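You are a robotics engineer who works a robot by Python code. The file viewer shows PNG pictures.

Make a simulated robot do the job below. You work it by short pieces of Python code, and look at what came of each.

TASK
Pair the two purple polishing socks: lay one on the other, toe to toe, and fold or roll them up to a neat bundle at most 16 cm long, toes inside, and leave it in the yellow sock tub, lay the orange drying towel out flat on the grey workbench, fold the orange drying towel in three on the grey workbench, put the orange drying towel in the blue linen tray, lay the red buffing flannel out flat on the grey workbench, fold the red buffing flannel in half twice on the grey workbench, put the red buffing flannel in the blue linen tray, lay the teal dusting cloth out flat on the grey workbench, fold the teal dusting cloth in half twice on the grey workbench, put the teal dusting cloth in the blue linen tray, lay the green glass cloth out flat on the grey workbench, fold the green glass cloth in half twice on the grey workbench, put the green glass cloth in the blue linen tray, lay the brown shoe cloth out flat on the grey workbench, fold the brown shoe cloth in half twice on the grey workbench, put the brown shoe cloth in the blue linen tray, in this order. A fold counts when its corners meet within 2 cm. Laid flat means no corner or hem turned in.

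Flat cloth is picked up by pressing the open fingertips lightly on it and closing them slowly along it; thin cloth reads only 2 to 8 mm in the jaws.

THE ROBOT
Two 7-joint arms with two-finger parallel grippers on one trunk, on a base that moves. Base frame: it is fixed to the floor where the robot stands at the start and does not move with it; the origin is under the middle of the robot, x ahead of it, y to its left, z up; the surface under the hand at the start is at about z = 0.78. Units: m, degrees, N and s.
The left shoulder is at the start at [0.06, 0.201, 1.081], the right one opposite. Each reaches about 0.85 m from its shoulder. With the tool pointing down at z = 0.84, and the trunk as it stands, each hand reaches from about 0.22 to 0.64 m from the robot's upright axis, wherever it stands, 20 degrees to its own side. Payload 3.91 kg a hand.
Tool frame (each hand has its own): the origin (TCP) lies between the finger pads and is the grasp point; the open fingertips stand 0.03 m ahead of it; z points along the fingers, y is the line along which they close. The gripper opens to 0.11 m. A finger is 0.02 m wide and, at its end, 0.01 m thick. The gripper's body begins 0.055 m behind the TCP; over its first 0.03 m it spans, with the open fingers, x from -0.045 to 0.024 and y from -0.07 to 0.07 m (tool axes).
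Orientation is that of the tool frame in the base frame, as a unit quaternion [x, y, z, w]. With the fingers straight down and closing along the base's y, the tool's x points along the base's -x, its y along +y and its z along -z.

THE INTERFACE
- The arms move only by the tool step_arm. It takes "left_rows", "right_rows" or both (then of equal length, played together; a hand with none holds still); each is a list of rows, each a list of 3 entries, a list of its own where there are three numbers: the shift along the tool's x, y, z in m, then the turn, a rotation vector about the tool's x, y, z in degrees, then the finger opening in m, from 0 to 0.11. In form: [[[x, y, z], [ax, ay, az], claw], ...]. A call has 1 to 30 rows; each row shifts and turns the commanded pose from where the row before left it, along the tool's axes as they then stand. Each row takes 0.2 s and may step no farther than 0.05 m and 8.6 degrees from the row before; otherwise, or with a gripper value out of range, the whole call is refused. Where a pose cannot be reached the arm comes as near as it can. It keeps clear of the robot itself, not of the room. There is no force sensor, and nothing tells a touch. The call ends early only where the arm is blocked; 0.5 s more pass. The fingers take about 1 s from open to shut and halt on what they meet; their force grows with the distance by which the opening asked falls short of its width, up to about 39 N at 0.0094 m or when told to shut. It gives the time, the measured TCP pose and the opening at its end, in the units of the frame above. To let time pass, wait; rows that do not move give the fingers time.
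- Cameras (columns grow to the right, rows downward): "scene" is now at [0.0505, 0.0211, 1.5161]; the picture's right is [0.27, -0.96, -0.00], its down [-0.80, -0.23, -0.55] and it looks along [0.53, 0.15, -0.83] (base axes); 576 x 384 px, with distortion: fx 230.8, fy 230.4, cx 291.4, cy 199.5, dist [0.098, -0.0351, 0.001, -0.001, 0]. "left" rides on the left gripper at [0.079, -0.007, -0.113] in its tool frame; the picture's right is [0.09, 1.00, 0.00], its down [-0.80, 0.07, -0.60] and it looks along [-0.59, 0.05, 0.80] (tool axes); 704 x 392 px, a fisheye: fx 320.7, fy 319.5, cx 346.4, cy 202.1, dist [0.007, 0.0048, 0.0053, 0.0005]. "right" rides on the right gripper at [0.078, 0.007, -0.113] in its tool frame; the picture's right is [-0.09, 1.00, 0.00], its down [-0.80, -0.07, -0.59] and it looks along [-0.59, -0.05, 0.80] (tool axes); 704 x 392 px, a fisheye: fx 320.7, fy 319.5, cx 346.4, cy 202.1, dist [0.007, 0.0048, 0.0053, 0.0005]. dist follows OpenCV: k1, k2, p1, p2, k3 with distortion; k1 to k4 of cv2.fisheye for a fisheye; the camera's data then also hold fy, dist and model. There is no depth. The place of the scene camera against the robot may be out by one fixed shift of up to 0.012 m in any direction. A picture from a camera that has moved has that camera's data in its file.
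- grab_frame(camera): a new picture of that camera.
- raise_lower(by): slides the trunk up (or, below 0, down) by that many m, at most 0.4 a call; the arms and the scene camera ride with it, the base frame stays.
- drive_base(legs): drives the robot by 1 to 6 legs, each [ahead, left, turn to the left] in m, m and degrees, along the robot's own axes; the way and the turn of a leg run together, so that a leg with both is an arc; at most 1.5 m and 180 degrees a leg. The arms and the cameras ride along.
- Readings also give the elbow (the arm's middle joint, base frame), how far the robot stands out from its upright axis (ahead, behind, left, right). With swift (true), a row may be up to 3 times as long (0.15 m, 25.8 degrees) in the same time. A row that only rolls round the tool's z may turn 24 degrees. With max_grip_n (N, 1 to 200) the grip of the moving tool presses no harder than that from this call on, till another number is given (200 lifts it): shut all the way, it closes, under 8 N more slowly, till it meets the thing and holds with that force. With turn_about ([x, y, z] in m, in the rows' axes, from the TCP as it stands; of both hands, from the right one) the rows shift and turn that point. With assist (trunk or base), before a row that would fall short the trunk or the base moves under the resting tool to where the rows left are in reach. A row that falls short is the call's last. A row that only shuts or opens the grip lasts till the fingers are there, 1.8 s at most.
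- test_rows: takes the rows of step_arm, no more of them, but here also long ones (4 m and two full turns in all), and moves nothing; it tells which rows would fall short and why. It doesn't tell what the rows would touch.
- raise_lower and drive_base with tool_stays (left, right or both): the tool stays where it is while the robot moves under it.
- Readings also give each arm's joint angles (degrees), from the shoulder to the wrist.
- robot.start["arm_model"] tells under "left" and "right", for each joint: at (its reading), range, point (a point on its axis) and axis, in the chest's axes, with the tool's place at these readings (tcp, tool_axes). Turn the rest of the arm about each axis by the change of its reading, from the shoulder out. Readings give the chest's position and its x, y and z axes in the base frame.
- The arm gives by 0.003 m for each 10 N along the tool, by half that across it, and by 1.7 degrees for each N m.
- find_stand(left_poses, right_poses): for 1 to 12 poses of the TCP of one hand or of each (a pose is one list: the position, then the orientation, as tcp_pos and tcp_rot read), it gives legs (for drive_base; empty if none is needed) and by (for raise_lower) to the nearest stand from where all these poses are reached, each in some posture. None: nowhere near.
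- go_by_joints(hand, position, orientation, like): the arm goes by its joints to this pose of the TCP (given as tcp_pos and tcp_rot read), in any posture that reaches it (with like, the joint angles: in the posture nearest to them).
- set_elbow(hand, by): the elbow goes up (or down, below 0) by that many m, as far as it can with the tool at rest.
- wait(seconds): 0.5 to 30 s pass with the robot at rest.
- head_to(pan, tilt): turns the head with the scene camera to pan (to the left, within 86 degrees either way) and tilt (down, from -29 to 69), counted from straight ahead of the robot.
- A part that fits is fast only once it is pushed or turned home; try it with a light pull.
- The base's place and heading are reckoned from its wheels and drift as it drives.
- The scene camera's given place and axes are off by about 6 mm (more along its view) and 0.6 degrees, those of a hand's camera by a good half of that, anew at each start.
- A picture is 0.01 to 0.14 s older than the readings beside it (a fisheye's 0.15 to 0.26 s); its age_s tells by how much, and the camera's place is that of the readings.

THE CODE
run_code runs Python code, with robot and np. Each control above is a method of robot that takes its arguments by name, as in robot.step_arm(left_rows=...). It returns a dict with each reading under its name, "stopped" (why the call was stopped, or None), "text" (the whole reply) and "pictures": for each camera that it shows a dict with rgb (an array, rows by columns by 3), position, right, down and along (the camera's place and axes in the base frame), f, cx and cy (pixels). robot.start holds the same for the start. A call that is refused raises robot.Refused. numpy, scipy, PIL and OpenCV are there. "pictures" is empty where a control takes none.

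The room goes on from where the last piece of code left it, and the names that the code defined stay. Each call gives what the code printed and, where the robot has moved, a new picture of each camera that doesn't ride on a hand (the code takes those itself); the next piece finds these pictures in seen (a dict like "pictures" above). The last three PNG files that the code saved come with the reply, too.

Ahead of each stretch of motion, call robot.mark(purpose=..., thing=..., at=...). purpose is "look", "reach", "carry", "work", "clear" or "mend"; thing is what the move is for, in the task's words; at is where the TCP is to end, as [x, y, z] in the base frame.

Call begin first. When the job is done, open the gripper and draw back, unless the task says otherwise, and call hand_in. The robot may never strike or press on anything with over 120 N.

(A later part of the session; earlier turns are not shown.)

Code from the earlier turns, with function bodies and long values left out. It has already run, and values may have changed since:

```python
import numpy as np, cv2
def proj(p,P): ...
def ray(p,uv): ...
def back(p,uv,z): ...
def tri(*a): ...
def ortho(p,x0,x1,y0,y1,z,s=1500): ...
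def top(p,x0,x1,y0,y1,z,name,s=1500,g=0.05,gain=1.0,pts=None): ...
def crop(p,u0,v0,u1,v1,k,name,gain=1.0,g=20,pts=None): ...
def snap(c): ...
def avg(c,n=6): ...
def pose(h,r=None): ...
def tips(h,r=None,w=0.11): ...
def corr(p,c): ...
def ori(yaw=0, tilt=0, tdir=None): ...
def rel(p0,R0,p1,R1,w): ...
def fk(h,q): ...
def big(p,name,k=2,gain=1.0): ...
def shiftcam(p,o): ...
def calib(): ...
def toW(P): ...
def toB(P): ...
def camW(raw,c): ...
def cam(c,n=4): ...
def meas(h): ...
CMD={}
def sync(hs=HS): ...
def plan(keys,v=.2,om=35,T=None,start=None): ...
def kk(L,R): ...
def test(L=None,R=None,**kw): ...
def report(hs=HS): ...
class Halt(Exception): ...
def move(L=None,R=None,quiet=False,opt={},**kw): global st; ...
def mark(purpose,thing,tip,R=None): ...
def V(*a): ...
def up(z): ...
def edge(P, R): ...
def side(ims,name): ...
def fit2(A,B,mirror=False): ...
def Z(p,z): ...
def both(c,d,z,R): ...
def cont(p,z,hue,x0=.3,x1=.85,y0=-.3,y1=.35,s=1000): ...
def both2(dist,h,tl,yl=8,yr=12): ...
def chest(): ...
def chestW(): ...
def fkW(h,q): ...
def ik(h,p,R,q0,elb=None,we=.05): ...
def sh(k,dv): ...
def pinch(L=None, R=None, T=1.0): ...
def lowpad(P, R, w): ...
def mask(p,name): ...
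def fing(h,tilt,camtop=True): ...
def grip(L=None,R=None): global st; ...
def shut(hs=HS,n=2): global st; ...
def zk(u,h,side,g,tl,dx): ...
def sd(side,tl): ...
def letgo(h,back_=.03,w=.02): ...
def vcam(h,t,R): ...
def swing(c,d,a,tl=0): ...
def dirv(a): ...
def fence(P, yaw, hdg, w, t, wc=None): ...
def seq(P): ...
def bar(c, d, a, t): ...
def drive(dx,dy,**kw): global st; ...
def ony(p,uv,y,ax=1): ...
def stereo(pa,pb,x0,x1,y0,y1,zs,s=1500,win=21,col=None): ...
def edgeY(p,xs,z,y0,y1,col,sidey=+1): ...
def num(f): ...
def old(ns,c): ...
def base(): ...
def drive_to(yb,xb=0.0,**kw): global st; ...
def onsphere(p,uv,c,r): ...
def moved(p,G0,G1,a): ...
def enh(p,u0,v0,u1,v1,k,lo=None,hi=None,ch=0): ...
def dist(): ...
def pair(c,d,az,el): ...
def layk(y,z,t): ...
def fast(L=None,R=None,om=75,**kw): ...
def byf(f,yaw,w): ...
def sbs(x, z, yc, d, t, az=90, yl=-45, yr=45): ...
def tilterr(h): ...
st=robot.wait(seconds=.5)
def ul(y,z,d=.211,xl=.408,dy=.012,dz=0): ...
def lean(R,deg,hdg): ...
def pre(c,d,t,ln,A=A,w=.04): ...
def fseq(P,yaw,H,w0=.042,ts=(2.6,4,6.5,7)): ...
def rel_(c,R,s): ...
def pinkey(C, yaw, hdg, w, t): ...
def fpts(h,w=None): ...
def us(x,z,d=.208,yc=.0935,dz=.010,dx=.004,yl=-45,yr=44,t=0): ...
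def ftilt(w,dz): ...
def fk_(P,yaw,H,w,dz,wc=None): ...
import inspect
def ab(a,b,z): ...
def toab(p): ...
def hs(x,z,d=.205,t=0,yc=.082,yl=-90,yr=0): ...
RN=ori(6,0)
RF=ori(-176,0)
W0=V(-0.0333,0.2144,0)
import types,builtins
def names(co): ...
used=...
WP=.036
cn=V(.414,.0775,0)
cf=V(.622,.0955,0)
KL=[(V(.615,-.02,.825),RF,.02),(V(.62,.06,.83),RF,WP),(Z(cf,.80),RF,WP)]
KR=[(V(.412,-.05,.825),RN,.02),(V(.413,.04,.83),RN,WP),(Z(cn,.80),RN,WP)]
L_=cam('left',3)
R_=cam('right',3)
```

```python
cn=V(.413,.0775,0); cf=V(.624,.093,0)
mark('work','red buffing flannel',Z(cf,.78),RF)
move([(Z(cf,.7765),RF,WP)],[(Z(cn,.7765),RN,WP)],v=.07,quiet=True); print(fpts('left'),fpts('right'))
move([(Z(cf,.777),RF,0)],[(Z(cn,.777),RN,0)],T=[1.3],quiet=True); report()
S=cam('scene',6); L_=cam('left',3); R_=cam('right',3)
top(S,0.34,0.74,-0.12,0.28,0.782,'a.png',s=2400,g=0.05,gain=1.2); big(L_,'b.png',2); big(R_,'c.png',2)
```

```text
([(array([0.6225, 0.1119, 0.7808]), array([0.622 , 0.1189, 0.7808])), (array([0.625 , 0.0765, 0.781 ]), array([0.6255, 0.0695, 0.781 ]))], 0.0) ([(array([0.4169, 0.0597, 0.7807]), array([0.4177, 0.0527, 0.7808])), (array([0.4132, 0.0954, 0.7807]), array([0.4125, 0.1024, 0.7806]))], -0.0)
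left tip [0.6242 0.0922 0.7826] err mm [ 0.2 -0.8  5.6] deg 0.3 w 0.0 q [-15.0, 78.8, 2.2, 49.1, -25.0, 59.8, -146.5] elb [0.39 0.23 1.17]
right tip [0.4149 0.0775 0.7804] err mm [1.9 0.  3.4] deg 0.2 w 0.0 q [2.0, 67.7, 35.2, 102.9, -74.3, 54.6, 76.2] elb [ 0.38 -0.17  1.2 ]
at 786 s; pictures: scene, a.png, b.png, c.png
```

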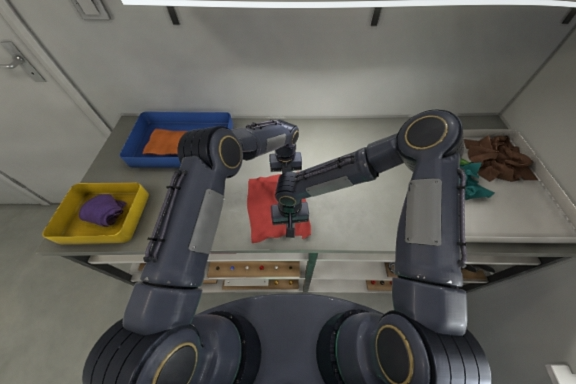

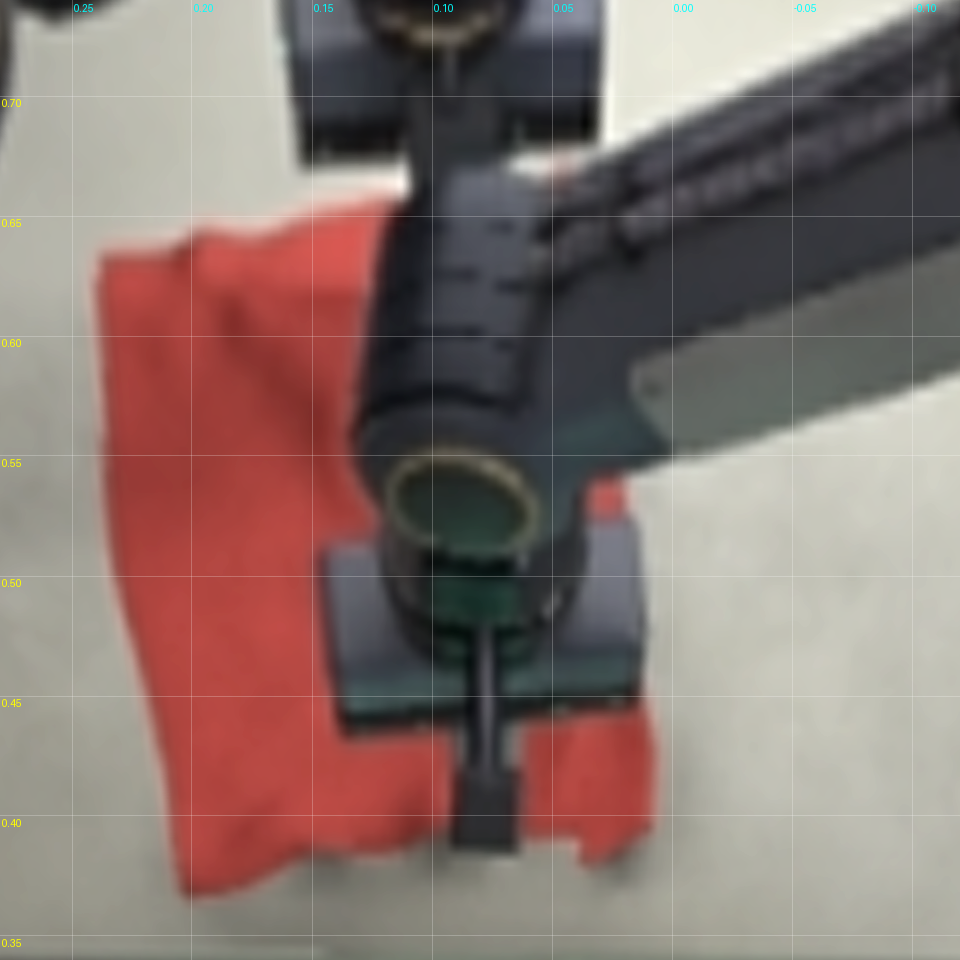

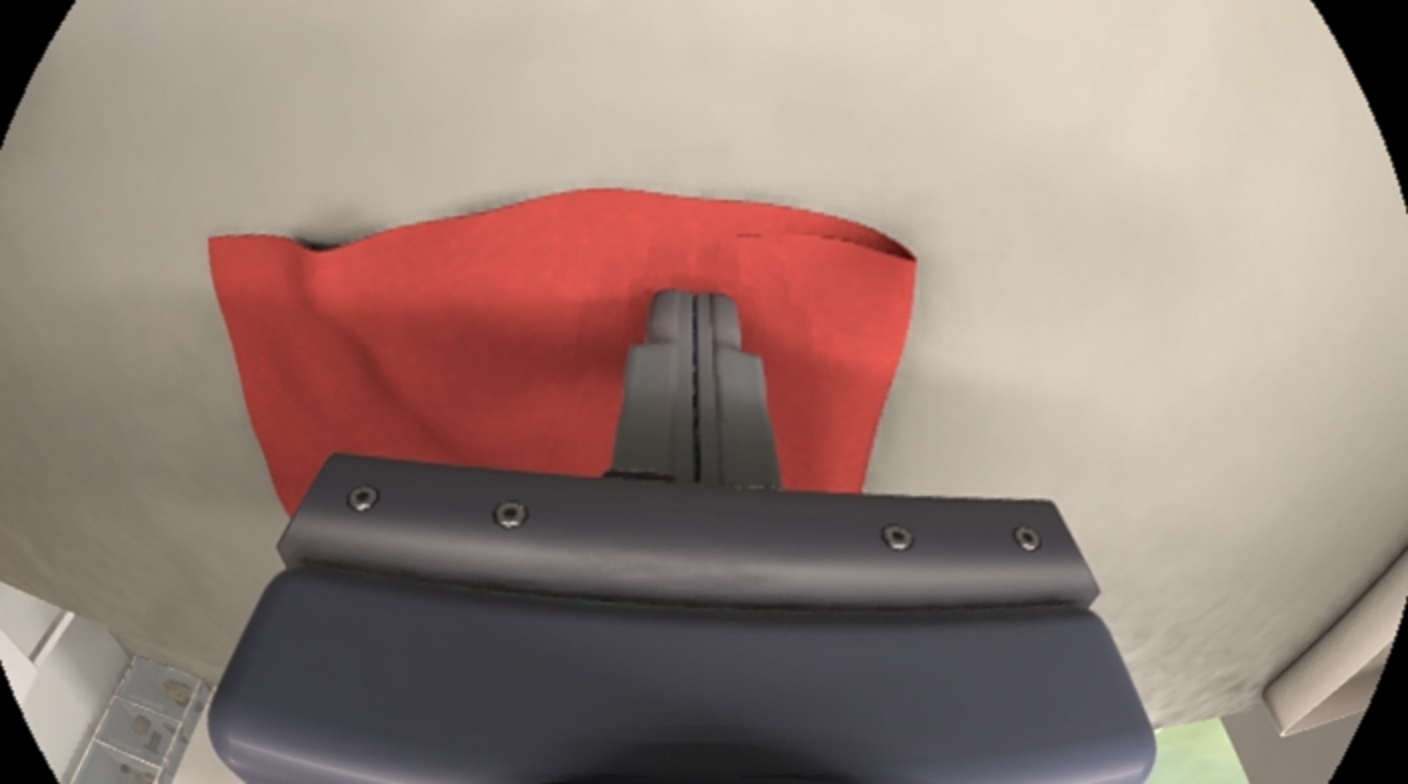

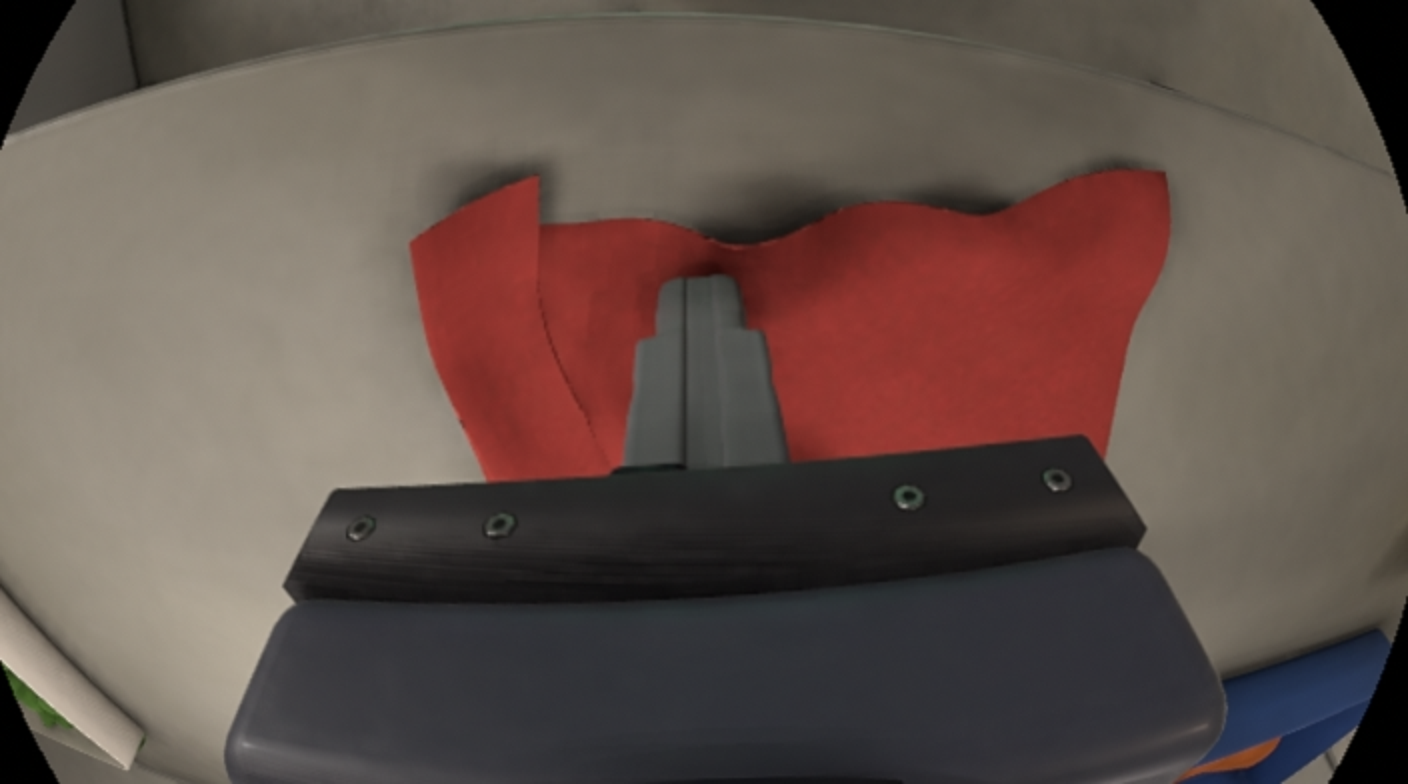

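```python
side([top(L_,0.52,0.70,-0.02,0.26,0.782,None,s=3200,g=0.02,gain=1.2),top(R_,0.34,0.52,-0.04,0.24,0.782,None,s=3200,g=0.02,gain=1.5)],'a.png')
crop(L_,330,80,480,250,6,'b.png',gain=1.3,g=0)
```

```text
at 786 s; pictures: a.png, b.png
```

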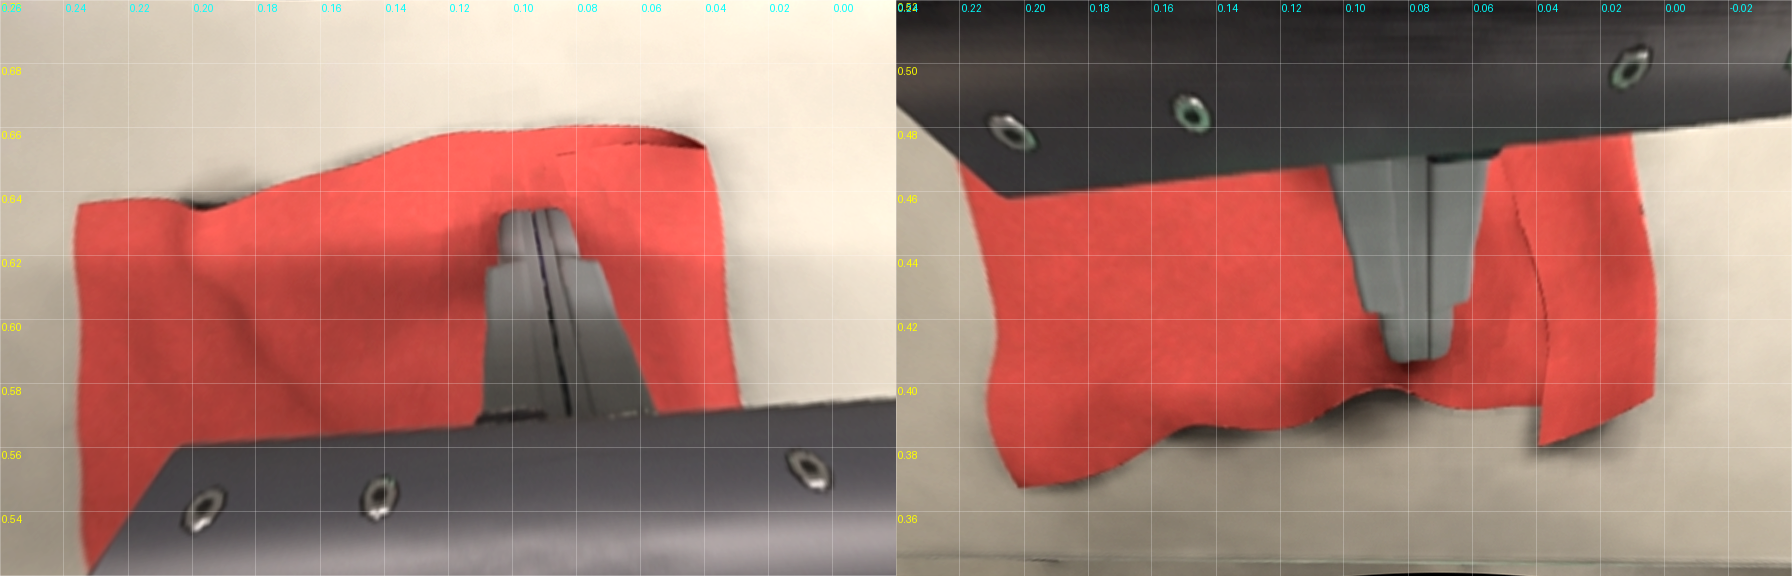

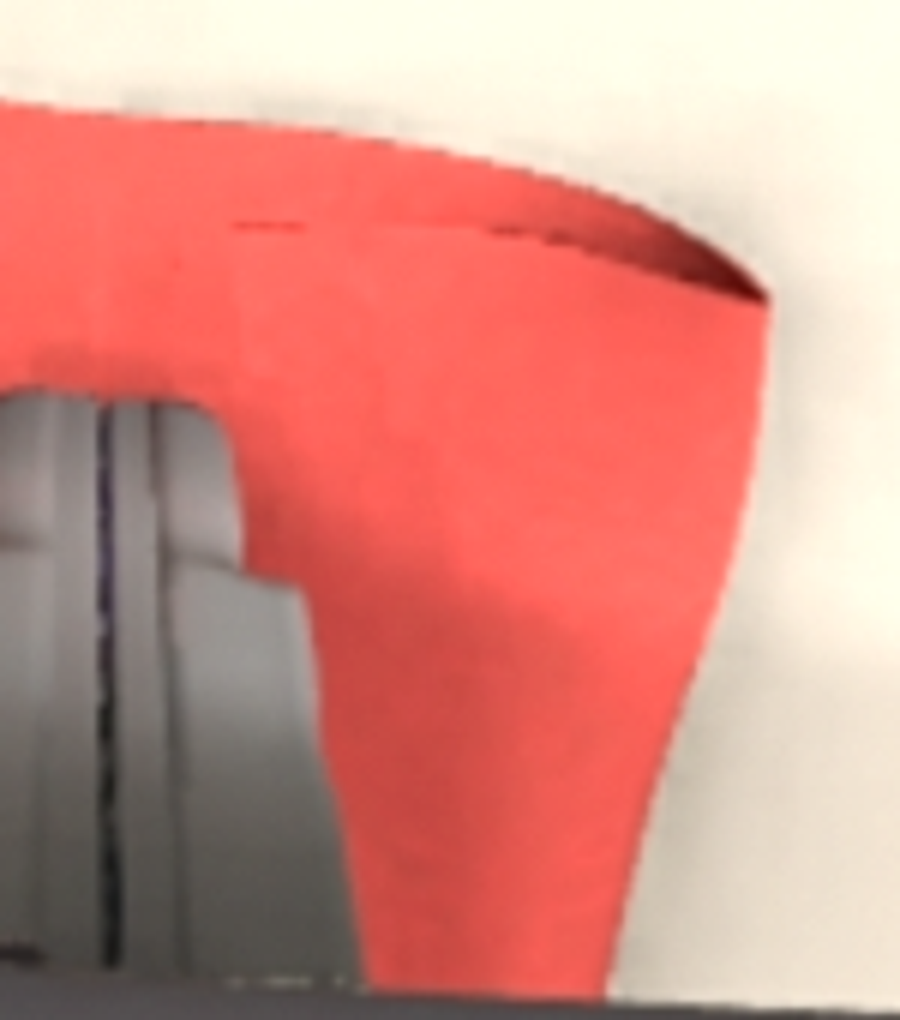

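```python
PF=V(.620,.099,.7765); PN=V(.424,.057,.7765)
kf=lambda w,t,dz=0: fence(PF+up(dz),-176,94,w,t); kn=lambda w,t,dz=0: fence(PN+up(dz),6,96,w,t)
KL=[(CMD['left'][0]+up(.018),None,0),kf(.022,-2.5,.02),kf(.022,-2.5)]; KR=[(CMD['right'][0]+up(.018),None,0),kn(.025,-2.2,.02),kn(.025,-2.2)]
KL2=[kf(.06,-.8),kf(.106,0)]; KR2=[kn(.052,-.6),kn(.084,0)]
if test(KL+KL2,KR+KR2):
    mark('mend','red buffing flannel',KL2[-1][0],RF)
    move(KL,KR,T=[.3,.6,.5],quiet=True); print(fpts('left'),fpts('right'))
    move(KL2,KR2,T=[.9,1.0],quiet=True); print(fpts('left'),fpts('right'))
    move([kf(.106,0,.03)],[kn(.084,0,.03)],v=.1)
    S=cam('scene',6); L_=cam('left',3); R_=cam('right',3)
    side([top(L_,0.48,0.70,-0.08,0.26,0.781,None,s=2700,g=0.02,gain=1.2),top(R_,0.34,0.56,-0.08,0.26,0.781,None,s=2700,g=0.02,gain=1.5)],'a.png')
    top(S,0.34,0.74,-0.12,0.28,0.782,'b.png',s=2400,g=0.05,gain=1.2)
```

```text
test 7 every row is in reach
([(array([0.6201, 0.099 , 0.7814]), array([0.6196, 0.106 , 0.7811])), (array([0.6217, 0.077 , 0.7823]), array([0.6222, 0.07  , 0.7826]))], 0.0) ([(array([0.4288, 0.0318, 0.7826]), array([0.4296, 0.0248, 0.7829])), (array([0.4262, 0.0566, 0.7818]), array([0.4255, 0.0635, 0.7816]))], 0.0)
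([(array([0.6198, 0.1002, 0.7807]), array([0.6193, 0.1071, 0.7806])), (array([ 0.6276, -0.005 ,  0.781 ]), array([ 0.6281, -0.0119,  0.781 ]))], 0.0001) ([(array([ 0.4349, -0.0219,  0.7815]), array([ 0.4356, -0.0288,  0.7815])), (array([0.4262, 0.0603, 0.7811]), array([0.4254, 0.0672, 0.7811]))], -0.0001)
t 791.6 rows 3
left tip [0.6224 0.0456 0.8075] err mm [-1.3 -0.5  1. ] deg 0.3 w 0.1058 q [-19.6, 80.1, 3.3, 43.8, -24.5, 65.1, -143.5] elb [0.38 0.2  1.17]
right tip [0.4298 0.0161 0.8076] err mm [1.4 0.9 1.1] deg 0.3 w 0.0834 q [10.7, 59.6, 36.9, 107.1, -71.5, 54.7, 67.3] elb [ 0.35 -0.23  1.22]
at 792 s; pictures: scene, a.png, b.png
```

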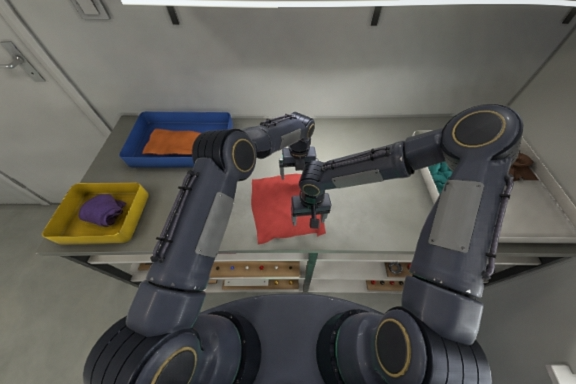

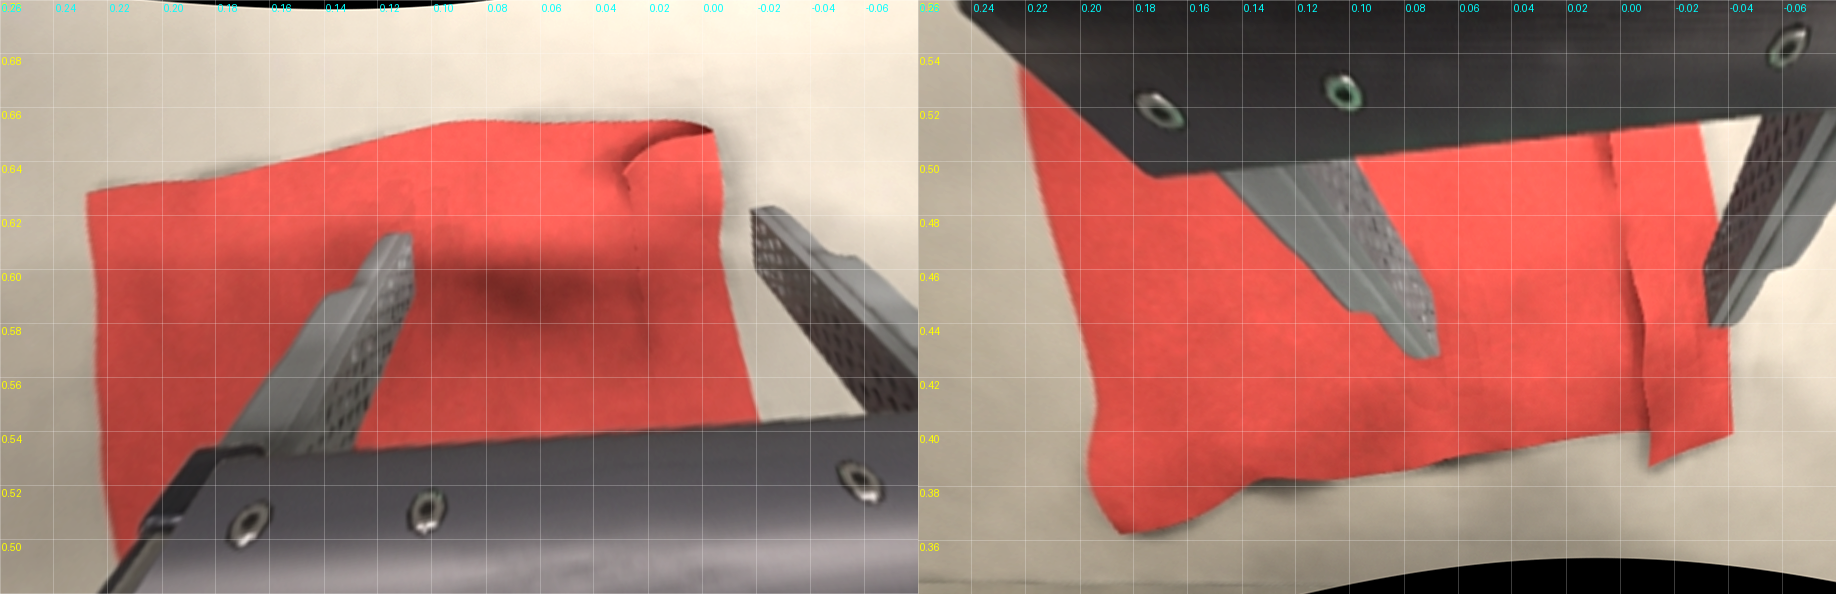

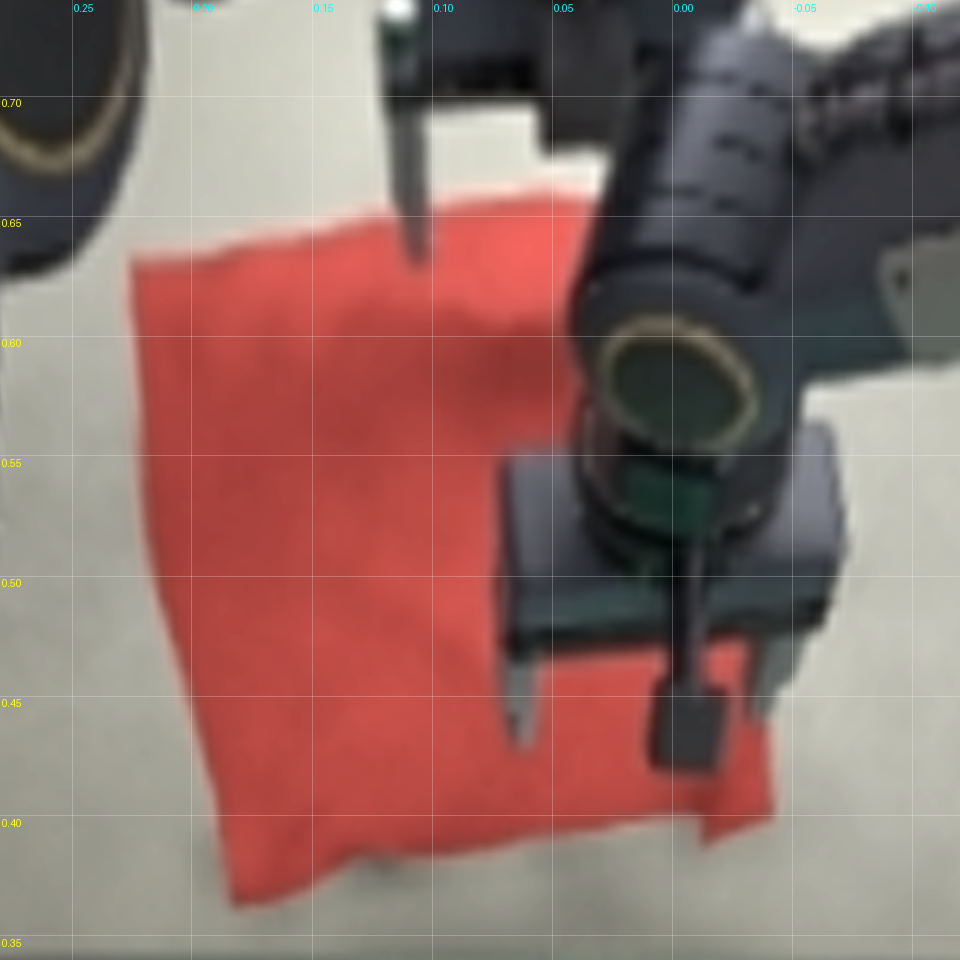

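```python
WP=.074; RN=ori(9,0); RF=ori(-174,0)
cn=V(.417,.060,0); cf=V(.622,.087,0)
mark('work','red buffing flannel',Z(cf,.78),RF)
move([(Z(cf,.80),RF,WP),(Z(cf,.7772),RF,WP)],[(Z(cn,.80),RN,WP),(Z(cn,.7772),RN,WP)],T=[.8,.5],quiet=True); print(fpts('left'),fpts('right'))
move([(Z(cf,.7775),RF,0)],[(Z(cn,.7775),RN,0)],T=[2.2],quiet=True); report()
S=cam('scene',6); L_=cam('left',3); R_=cam('right',3)
top(S,0.34,0.74,-0.12,0.28,0.782,'a.png',s=2400,g=0.05,gain=1.2); big(L_,'b.png',2); big(R_,'c.png',2)
```

```text
([(array([0.6184, 0.1243, 0.7811]), array([0.6177, 0.1313, 0.7811])), (array([0.6258, 0.0508, 0.7811]), array([0.6266, 0.0438, 0.7811]))], 0.0) ([(array([0.4236, 0.0239, 0.7818]), array([0.4247, 0.017 , 0.7818])), (array([0.4121, 0.0969, 0.7818]), array([0.411 , 0.1038, 0.7818]))], 0.0)
left tip [0.6219 0.0874 0.7811] err mm [-0.1  0.4  3.6] deg 0.4 w 0.0024 q [-15.4, 79.0, 2.5, 49.1, -25.2, 60.0, -143.6] elb [0.38 0.22 1.17]
right tip [0.4199 0.0608 0.7805] err mm [2.9 0.8 3. ] deg 0.3 w 0.0026 q [4.3, 66.4, 34.8, 104.1, -74.8, 53.6, 71.3] elb [ 0.37 -0.19  1.2 ]
at 814 s; pictures: scene, a.png, b.png, c.png
```

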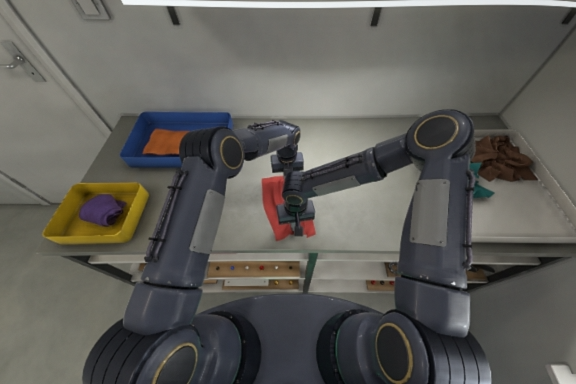

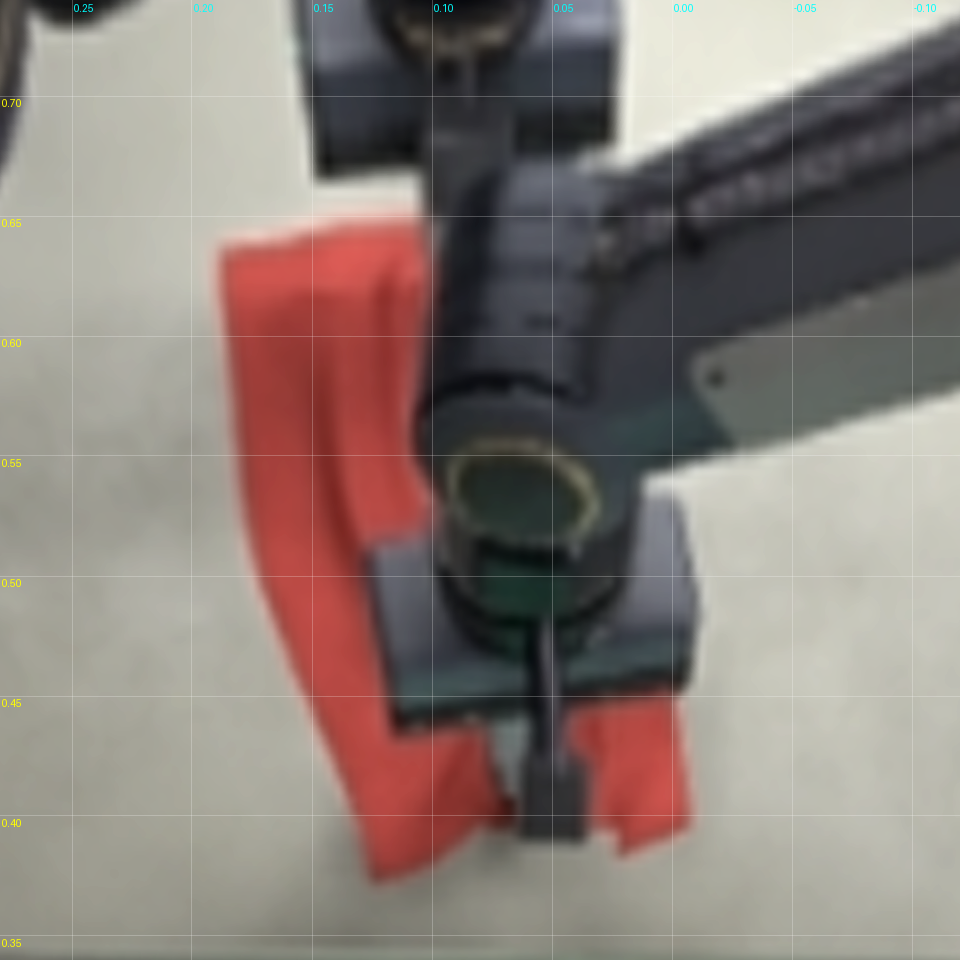

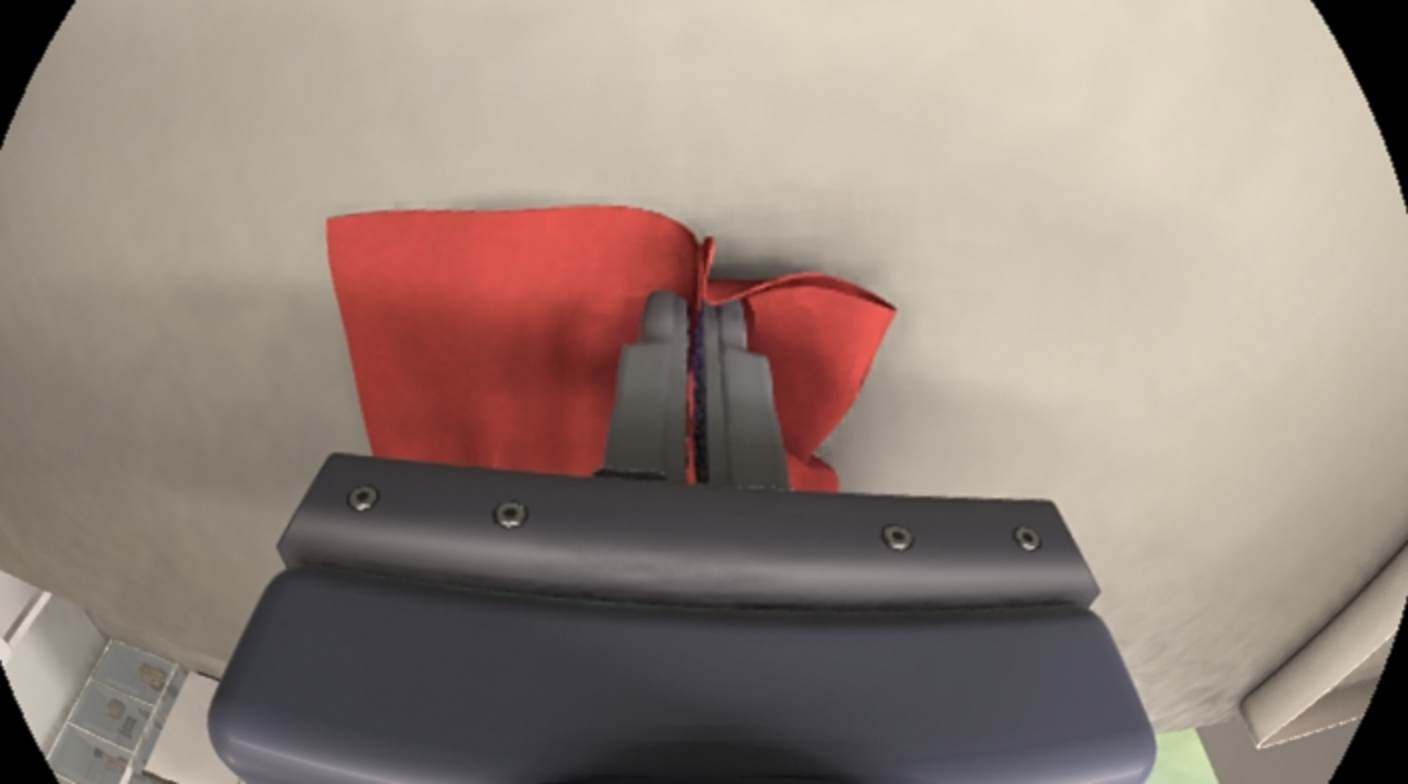

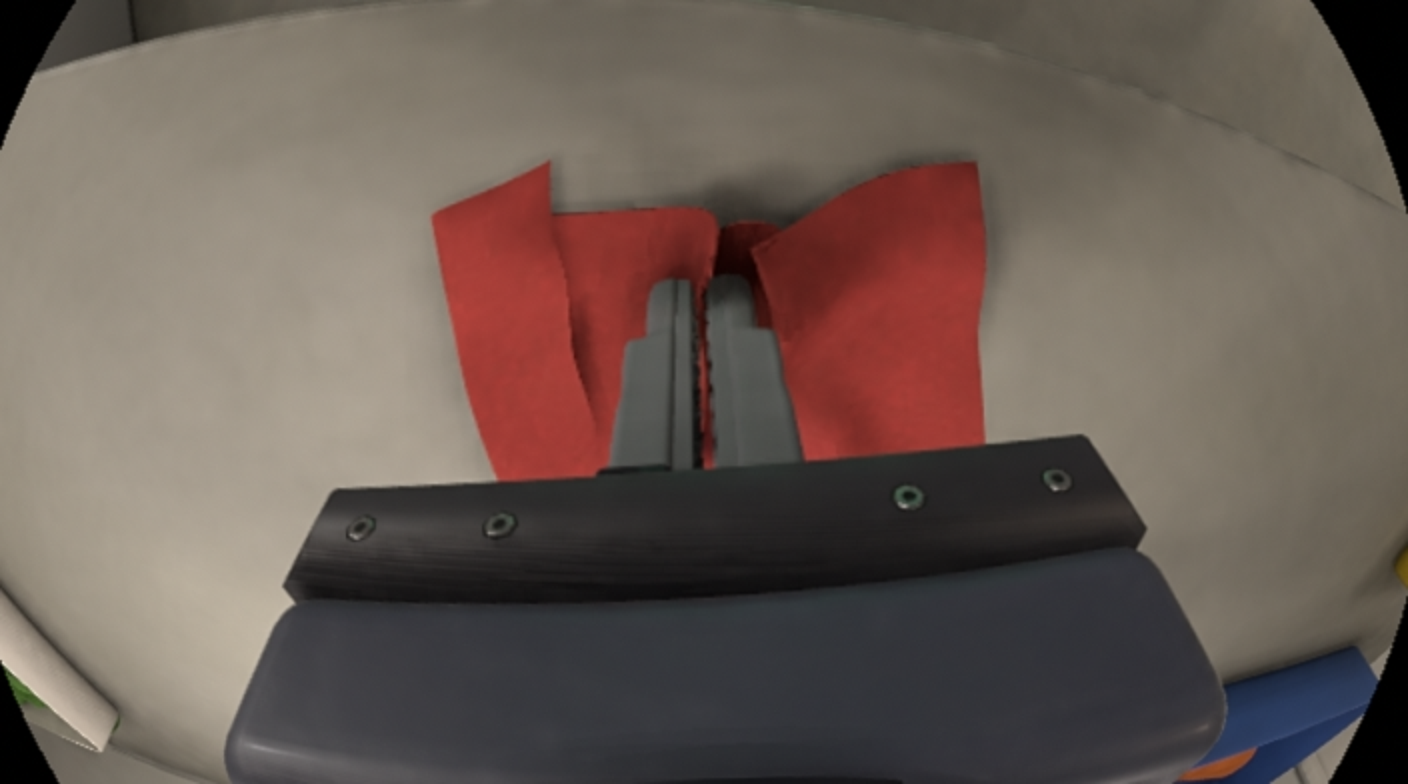

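```python
KL=[(Z(cf,.86),RF,0),(V(.622,.07,.945),ori(-180,0),0)]; KR=[(Z(cn,.86),RN,0),(V(.416,.07,.945),ori(0,0),0)]
mark('work','red buffing flannel',KL[-1][0],RF)
if test(KL,KR): move(KL,KR,v=.14)
S=cam('scene',6); L_=cam('left',3); R_=cam('right',3)
u=np.round(proj(S,V(.52,.07,.87))).astype(int).ravel()
crop(S,u[0]-60,u[1]-55,u[0]+60,u[1]+55,8,'a.png',gain=1.3,g=0); big(L_,'b.png',2); big(R_,'c.png',2)
```

```text
test 6 every row is in reach
t 815.9 rows 8
left tip [0.6205 0.0679 0.9475] err mm [-1.5 -2.1  2.5] deg 0.3 w 0.0024 q [-21.1, 66.7, 6.1, 44.4, -24.5, 78.8, -149.3] elb [0.35 0.23 1.25]
right tip [0.418  0.0717 0.9457] err mm [2.  1.7 0.7] deg 0.2 w 0.0022 q [2.2, 48.2, 47.7, 101.9, -53.8, 69.5, 70.8] elb [ 0.32 -0.21  1.29]
at 817 s; pictures: scene, a.png, b.png, c.png
```

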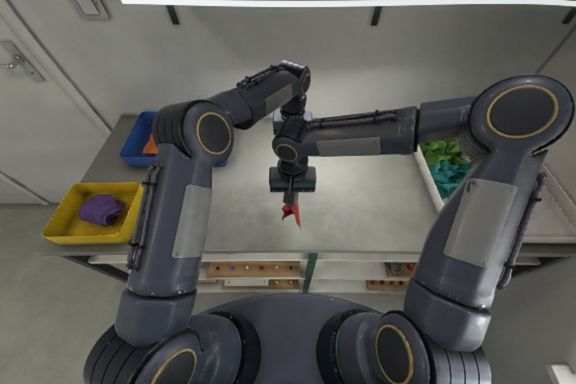

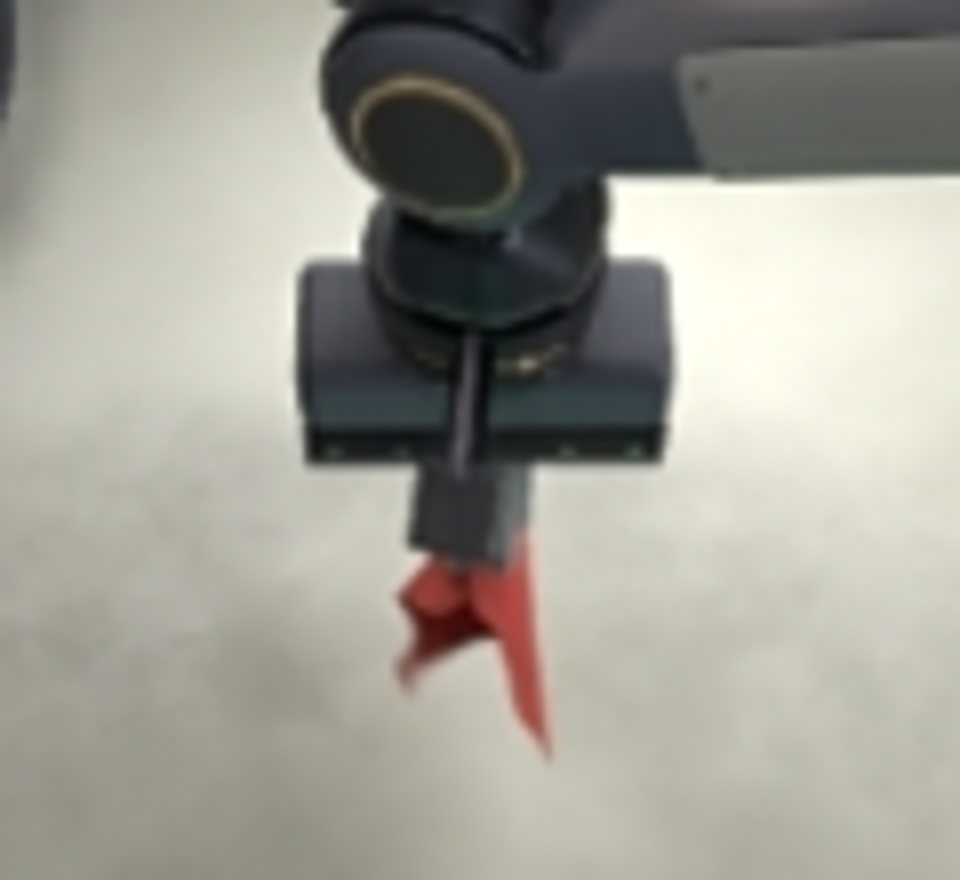

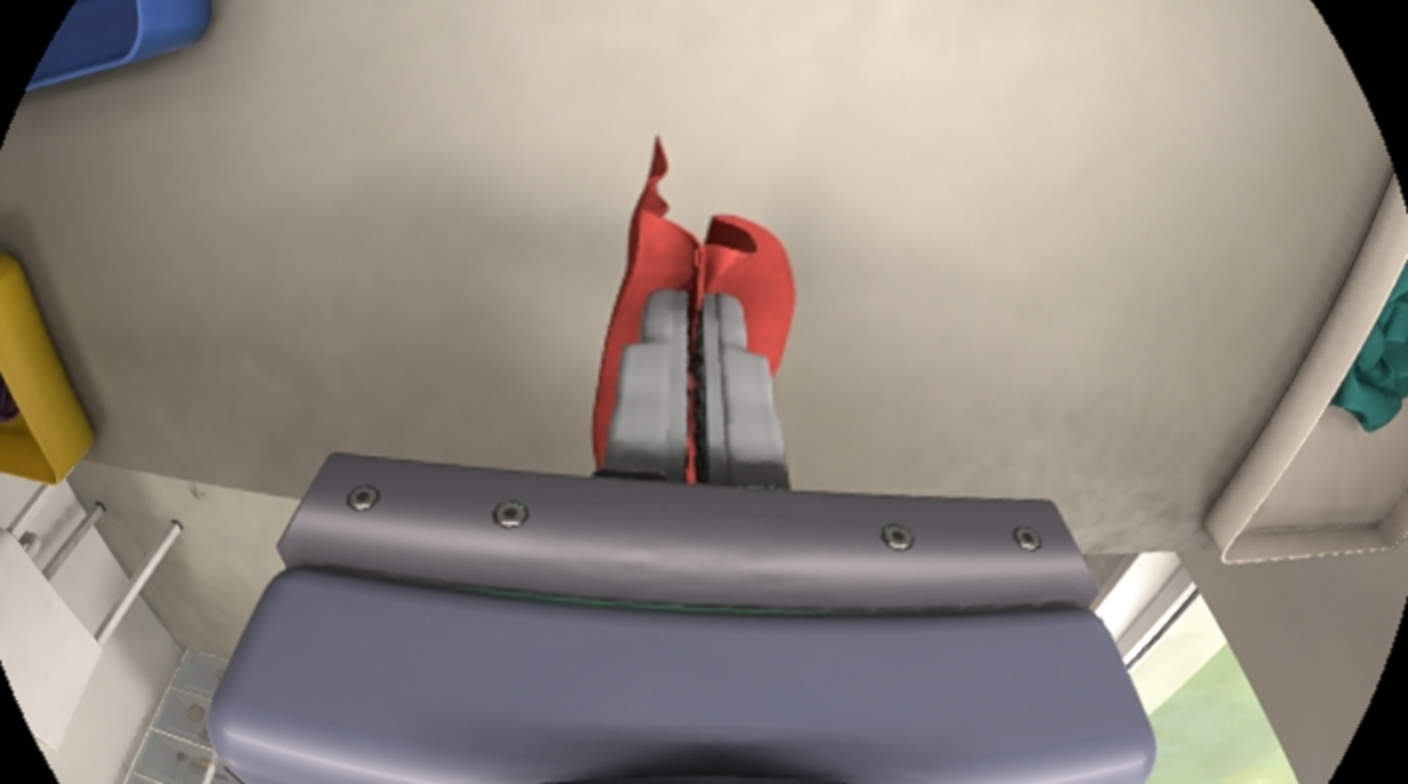

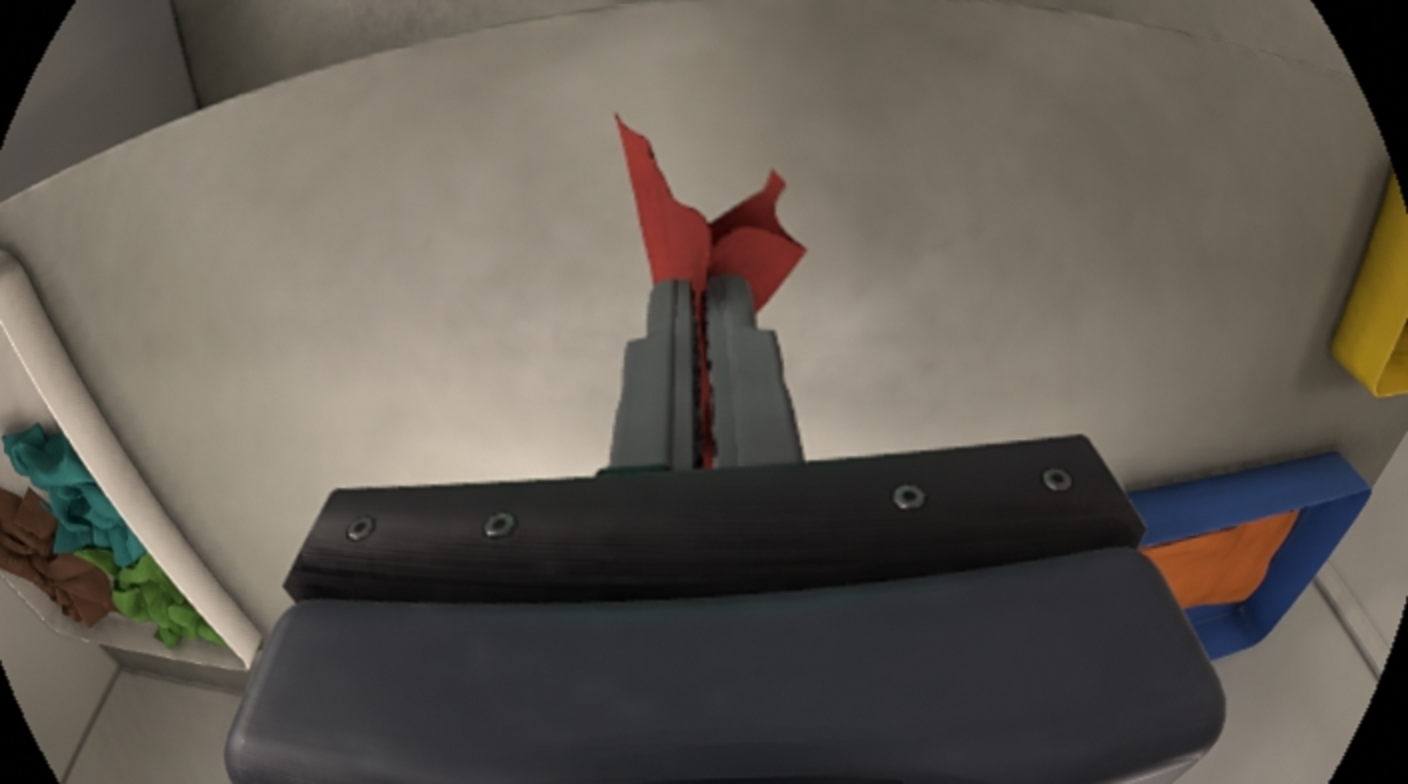

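```python
o=np.array([u[0]-60,u[1]-55])
print(tri((R_,(616/2,113/2)),(S,tuple(o+np.array([548,762])/8-.5))))
print(tri((R_,(772/2,170/2)),(S,tuple(o+np.array([408,690])/8-.5))))
print(tri((R_,(806/2,250/2)),(S,tuple(o+np.array([398,598])/8-.5))))
crop(L_,280,55,420,200,7,'a.png',gain=1.3,g=0); crop(R_,290,45,420,170,8,'b.png',gain=1.8,g=0)
```

```text
(array([0.3834, 0.0454, 0.847 ]), [0.0005, 0.0005])
(array([0.4077, 0.0999, 0.8609]), [0.0001, 0.0001])
(array([0.416 , 0.1023, 0.9171]), [0.0003, 0.0003])
at 817 s; pictures: a.png, b.png
```

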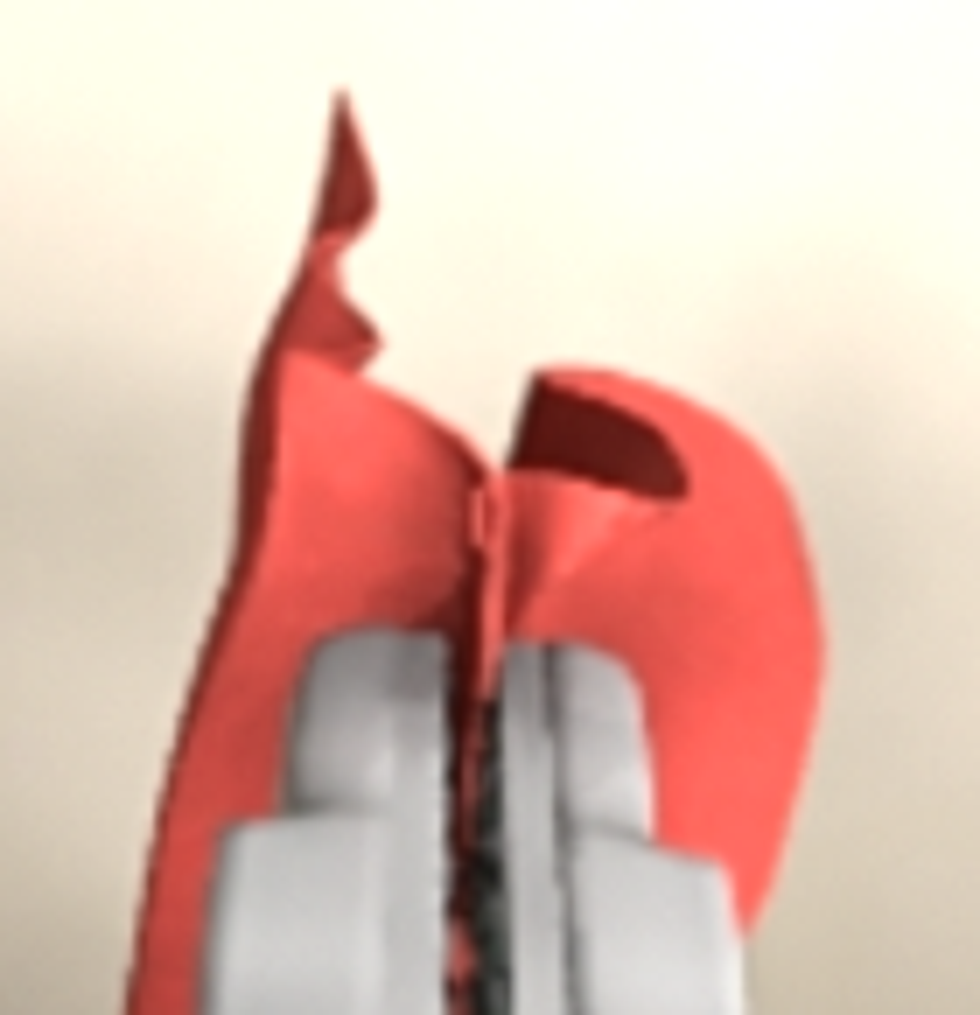

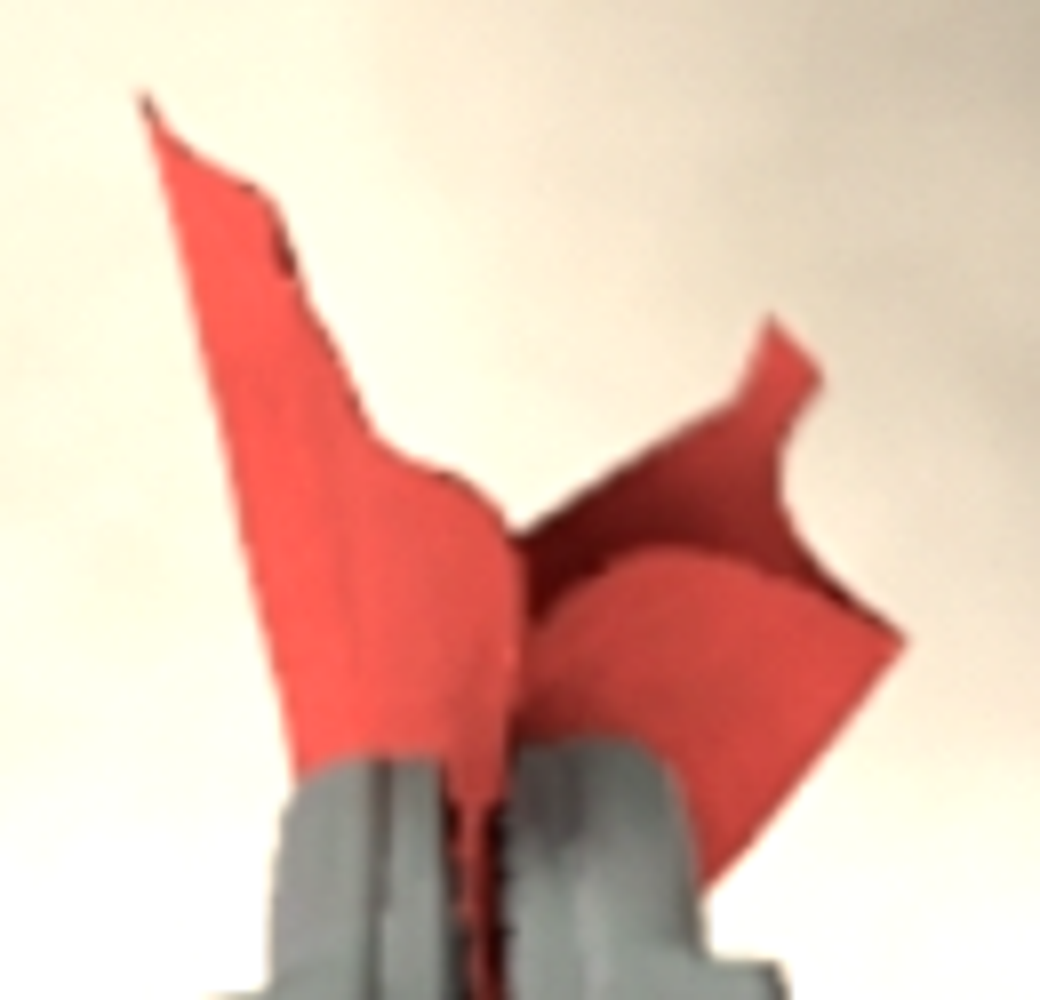

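```python
def nf(y,z,t,xn=.415,xf=.622,w=0): return (V(xf,y,z),ori(-180,t,90),w),(V(xn,y,z),ori(0,t,90),w)
P=[nf(.22,.935,0),nf(.325,.905,5),nf(.285,.872,14),nf(.225,.835,24),nf(.17,.803,30),nf(.14,.791,30)]
KL=[p[0] for p in P]; KR=[p[1] for p in P]
if test(KL,KR):
    mark('work','red buffing flannel',KL[-1][0],KL[-1][1])
    move(KL[:2],KR[:2],v=.2,quiet=True); move(KL[2:],KR[2:],v=.13)
    S=cam('scene',6); L_=cam('left',3); R_=cam('right',3)
    side([top(L_,0.36,0.70,0.08,0.32,0.782,None,s=2700,g=0.02,gain=1.2),top(R_,0.36,0.70,0.08,0.32,0.782,None,s=2700,g=0.02,gain=1.5)],'a.png'); big(L_,'b.png',2); big(R_,'c.png',2)
```

```text
test 14 every row is in reach
t 823.0 rows 10
left tip [0.6218 0.1411 0.7925] err mm [-0.2  1.1  1.5] deg 0.1 w 0.0024 q [-23.9, 88.4, -8.2, 36.9, -38.0, 79.8, -142.3] elb [0.37 0.16 1.14]
right tip [0.4166 0.1383 0.7911] err mm [ 1.6 -1.7  0.1] deg 0.2 w 0.0024 q [14.7, 69.4, 39.1, 107.2, -74.0, 27.5, 73.3] elb [ 0.37 -0.24  1.17]
at 823 s; pictures: scene, a.png, b.png, c.png
```

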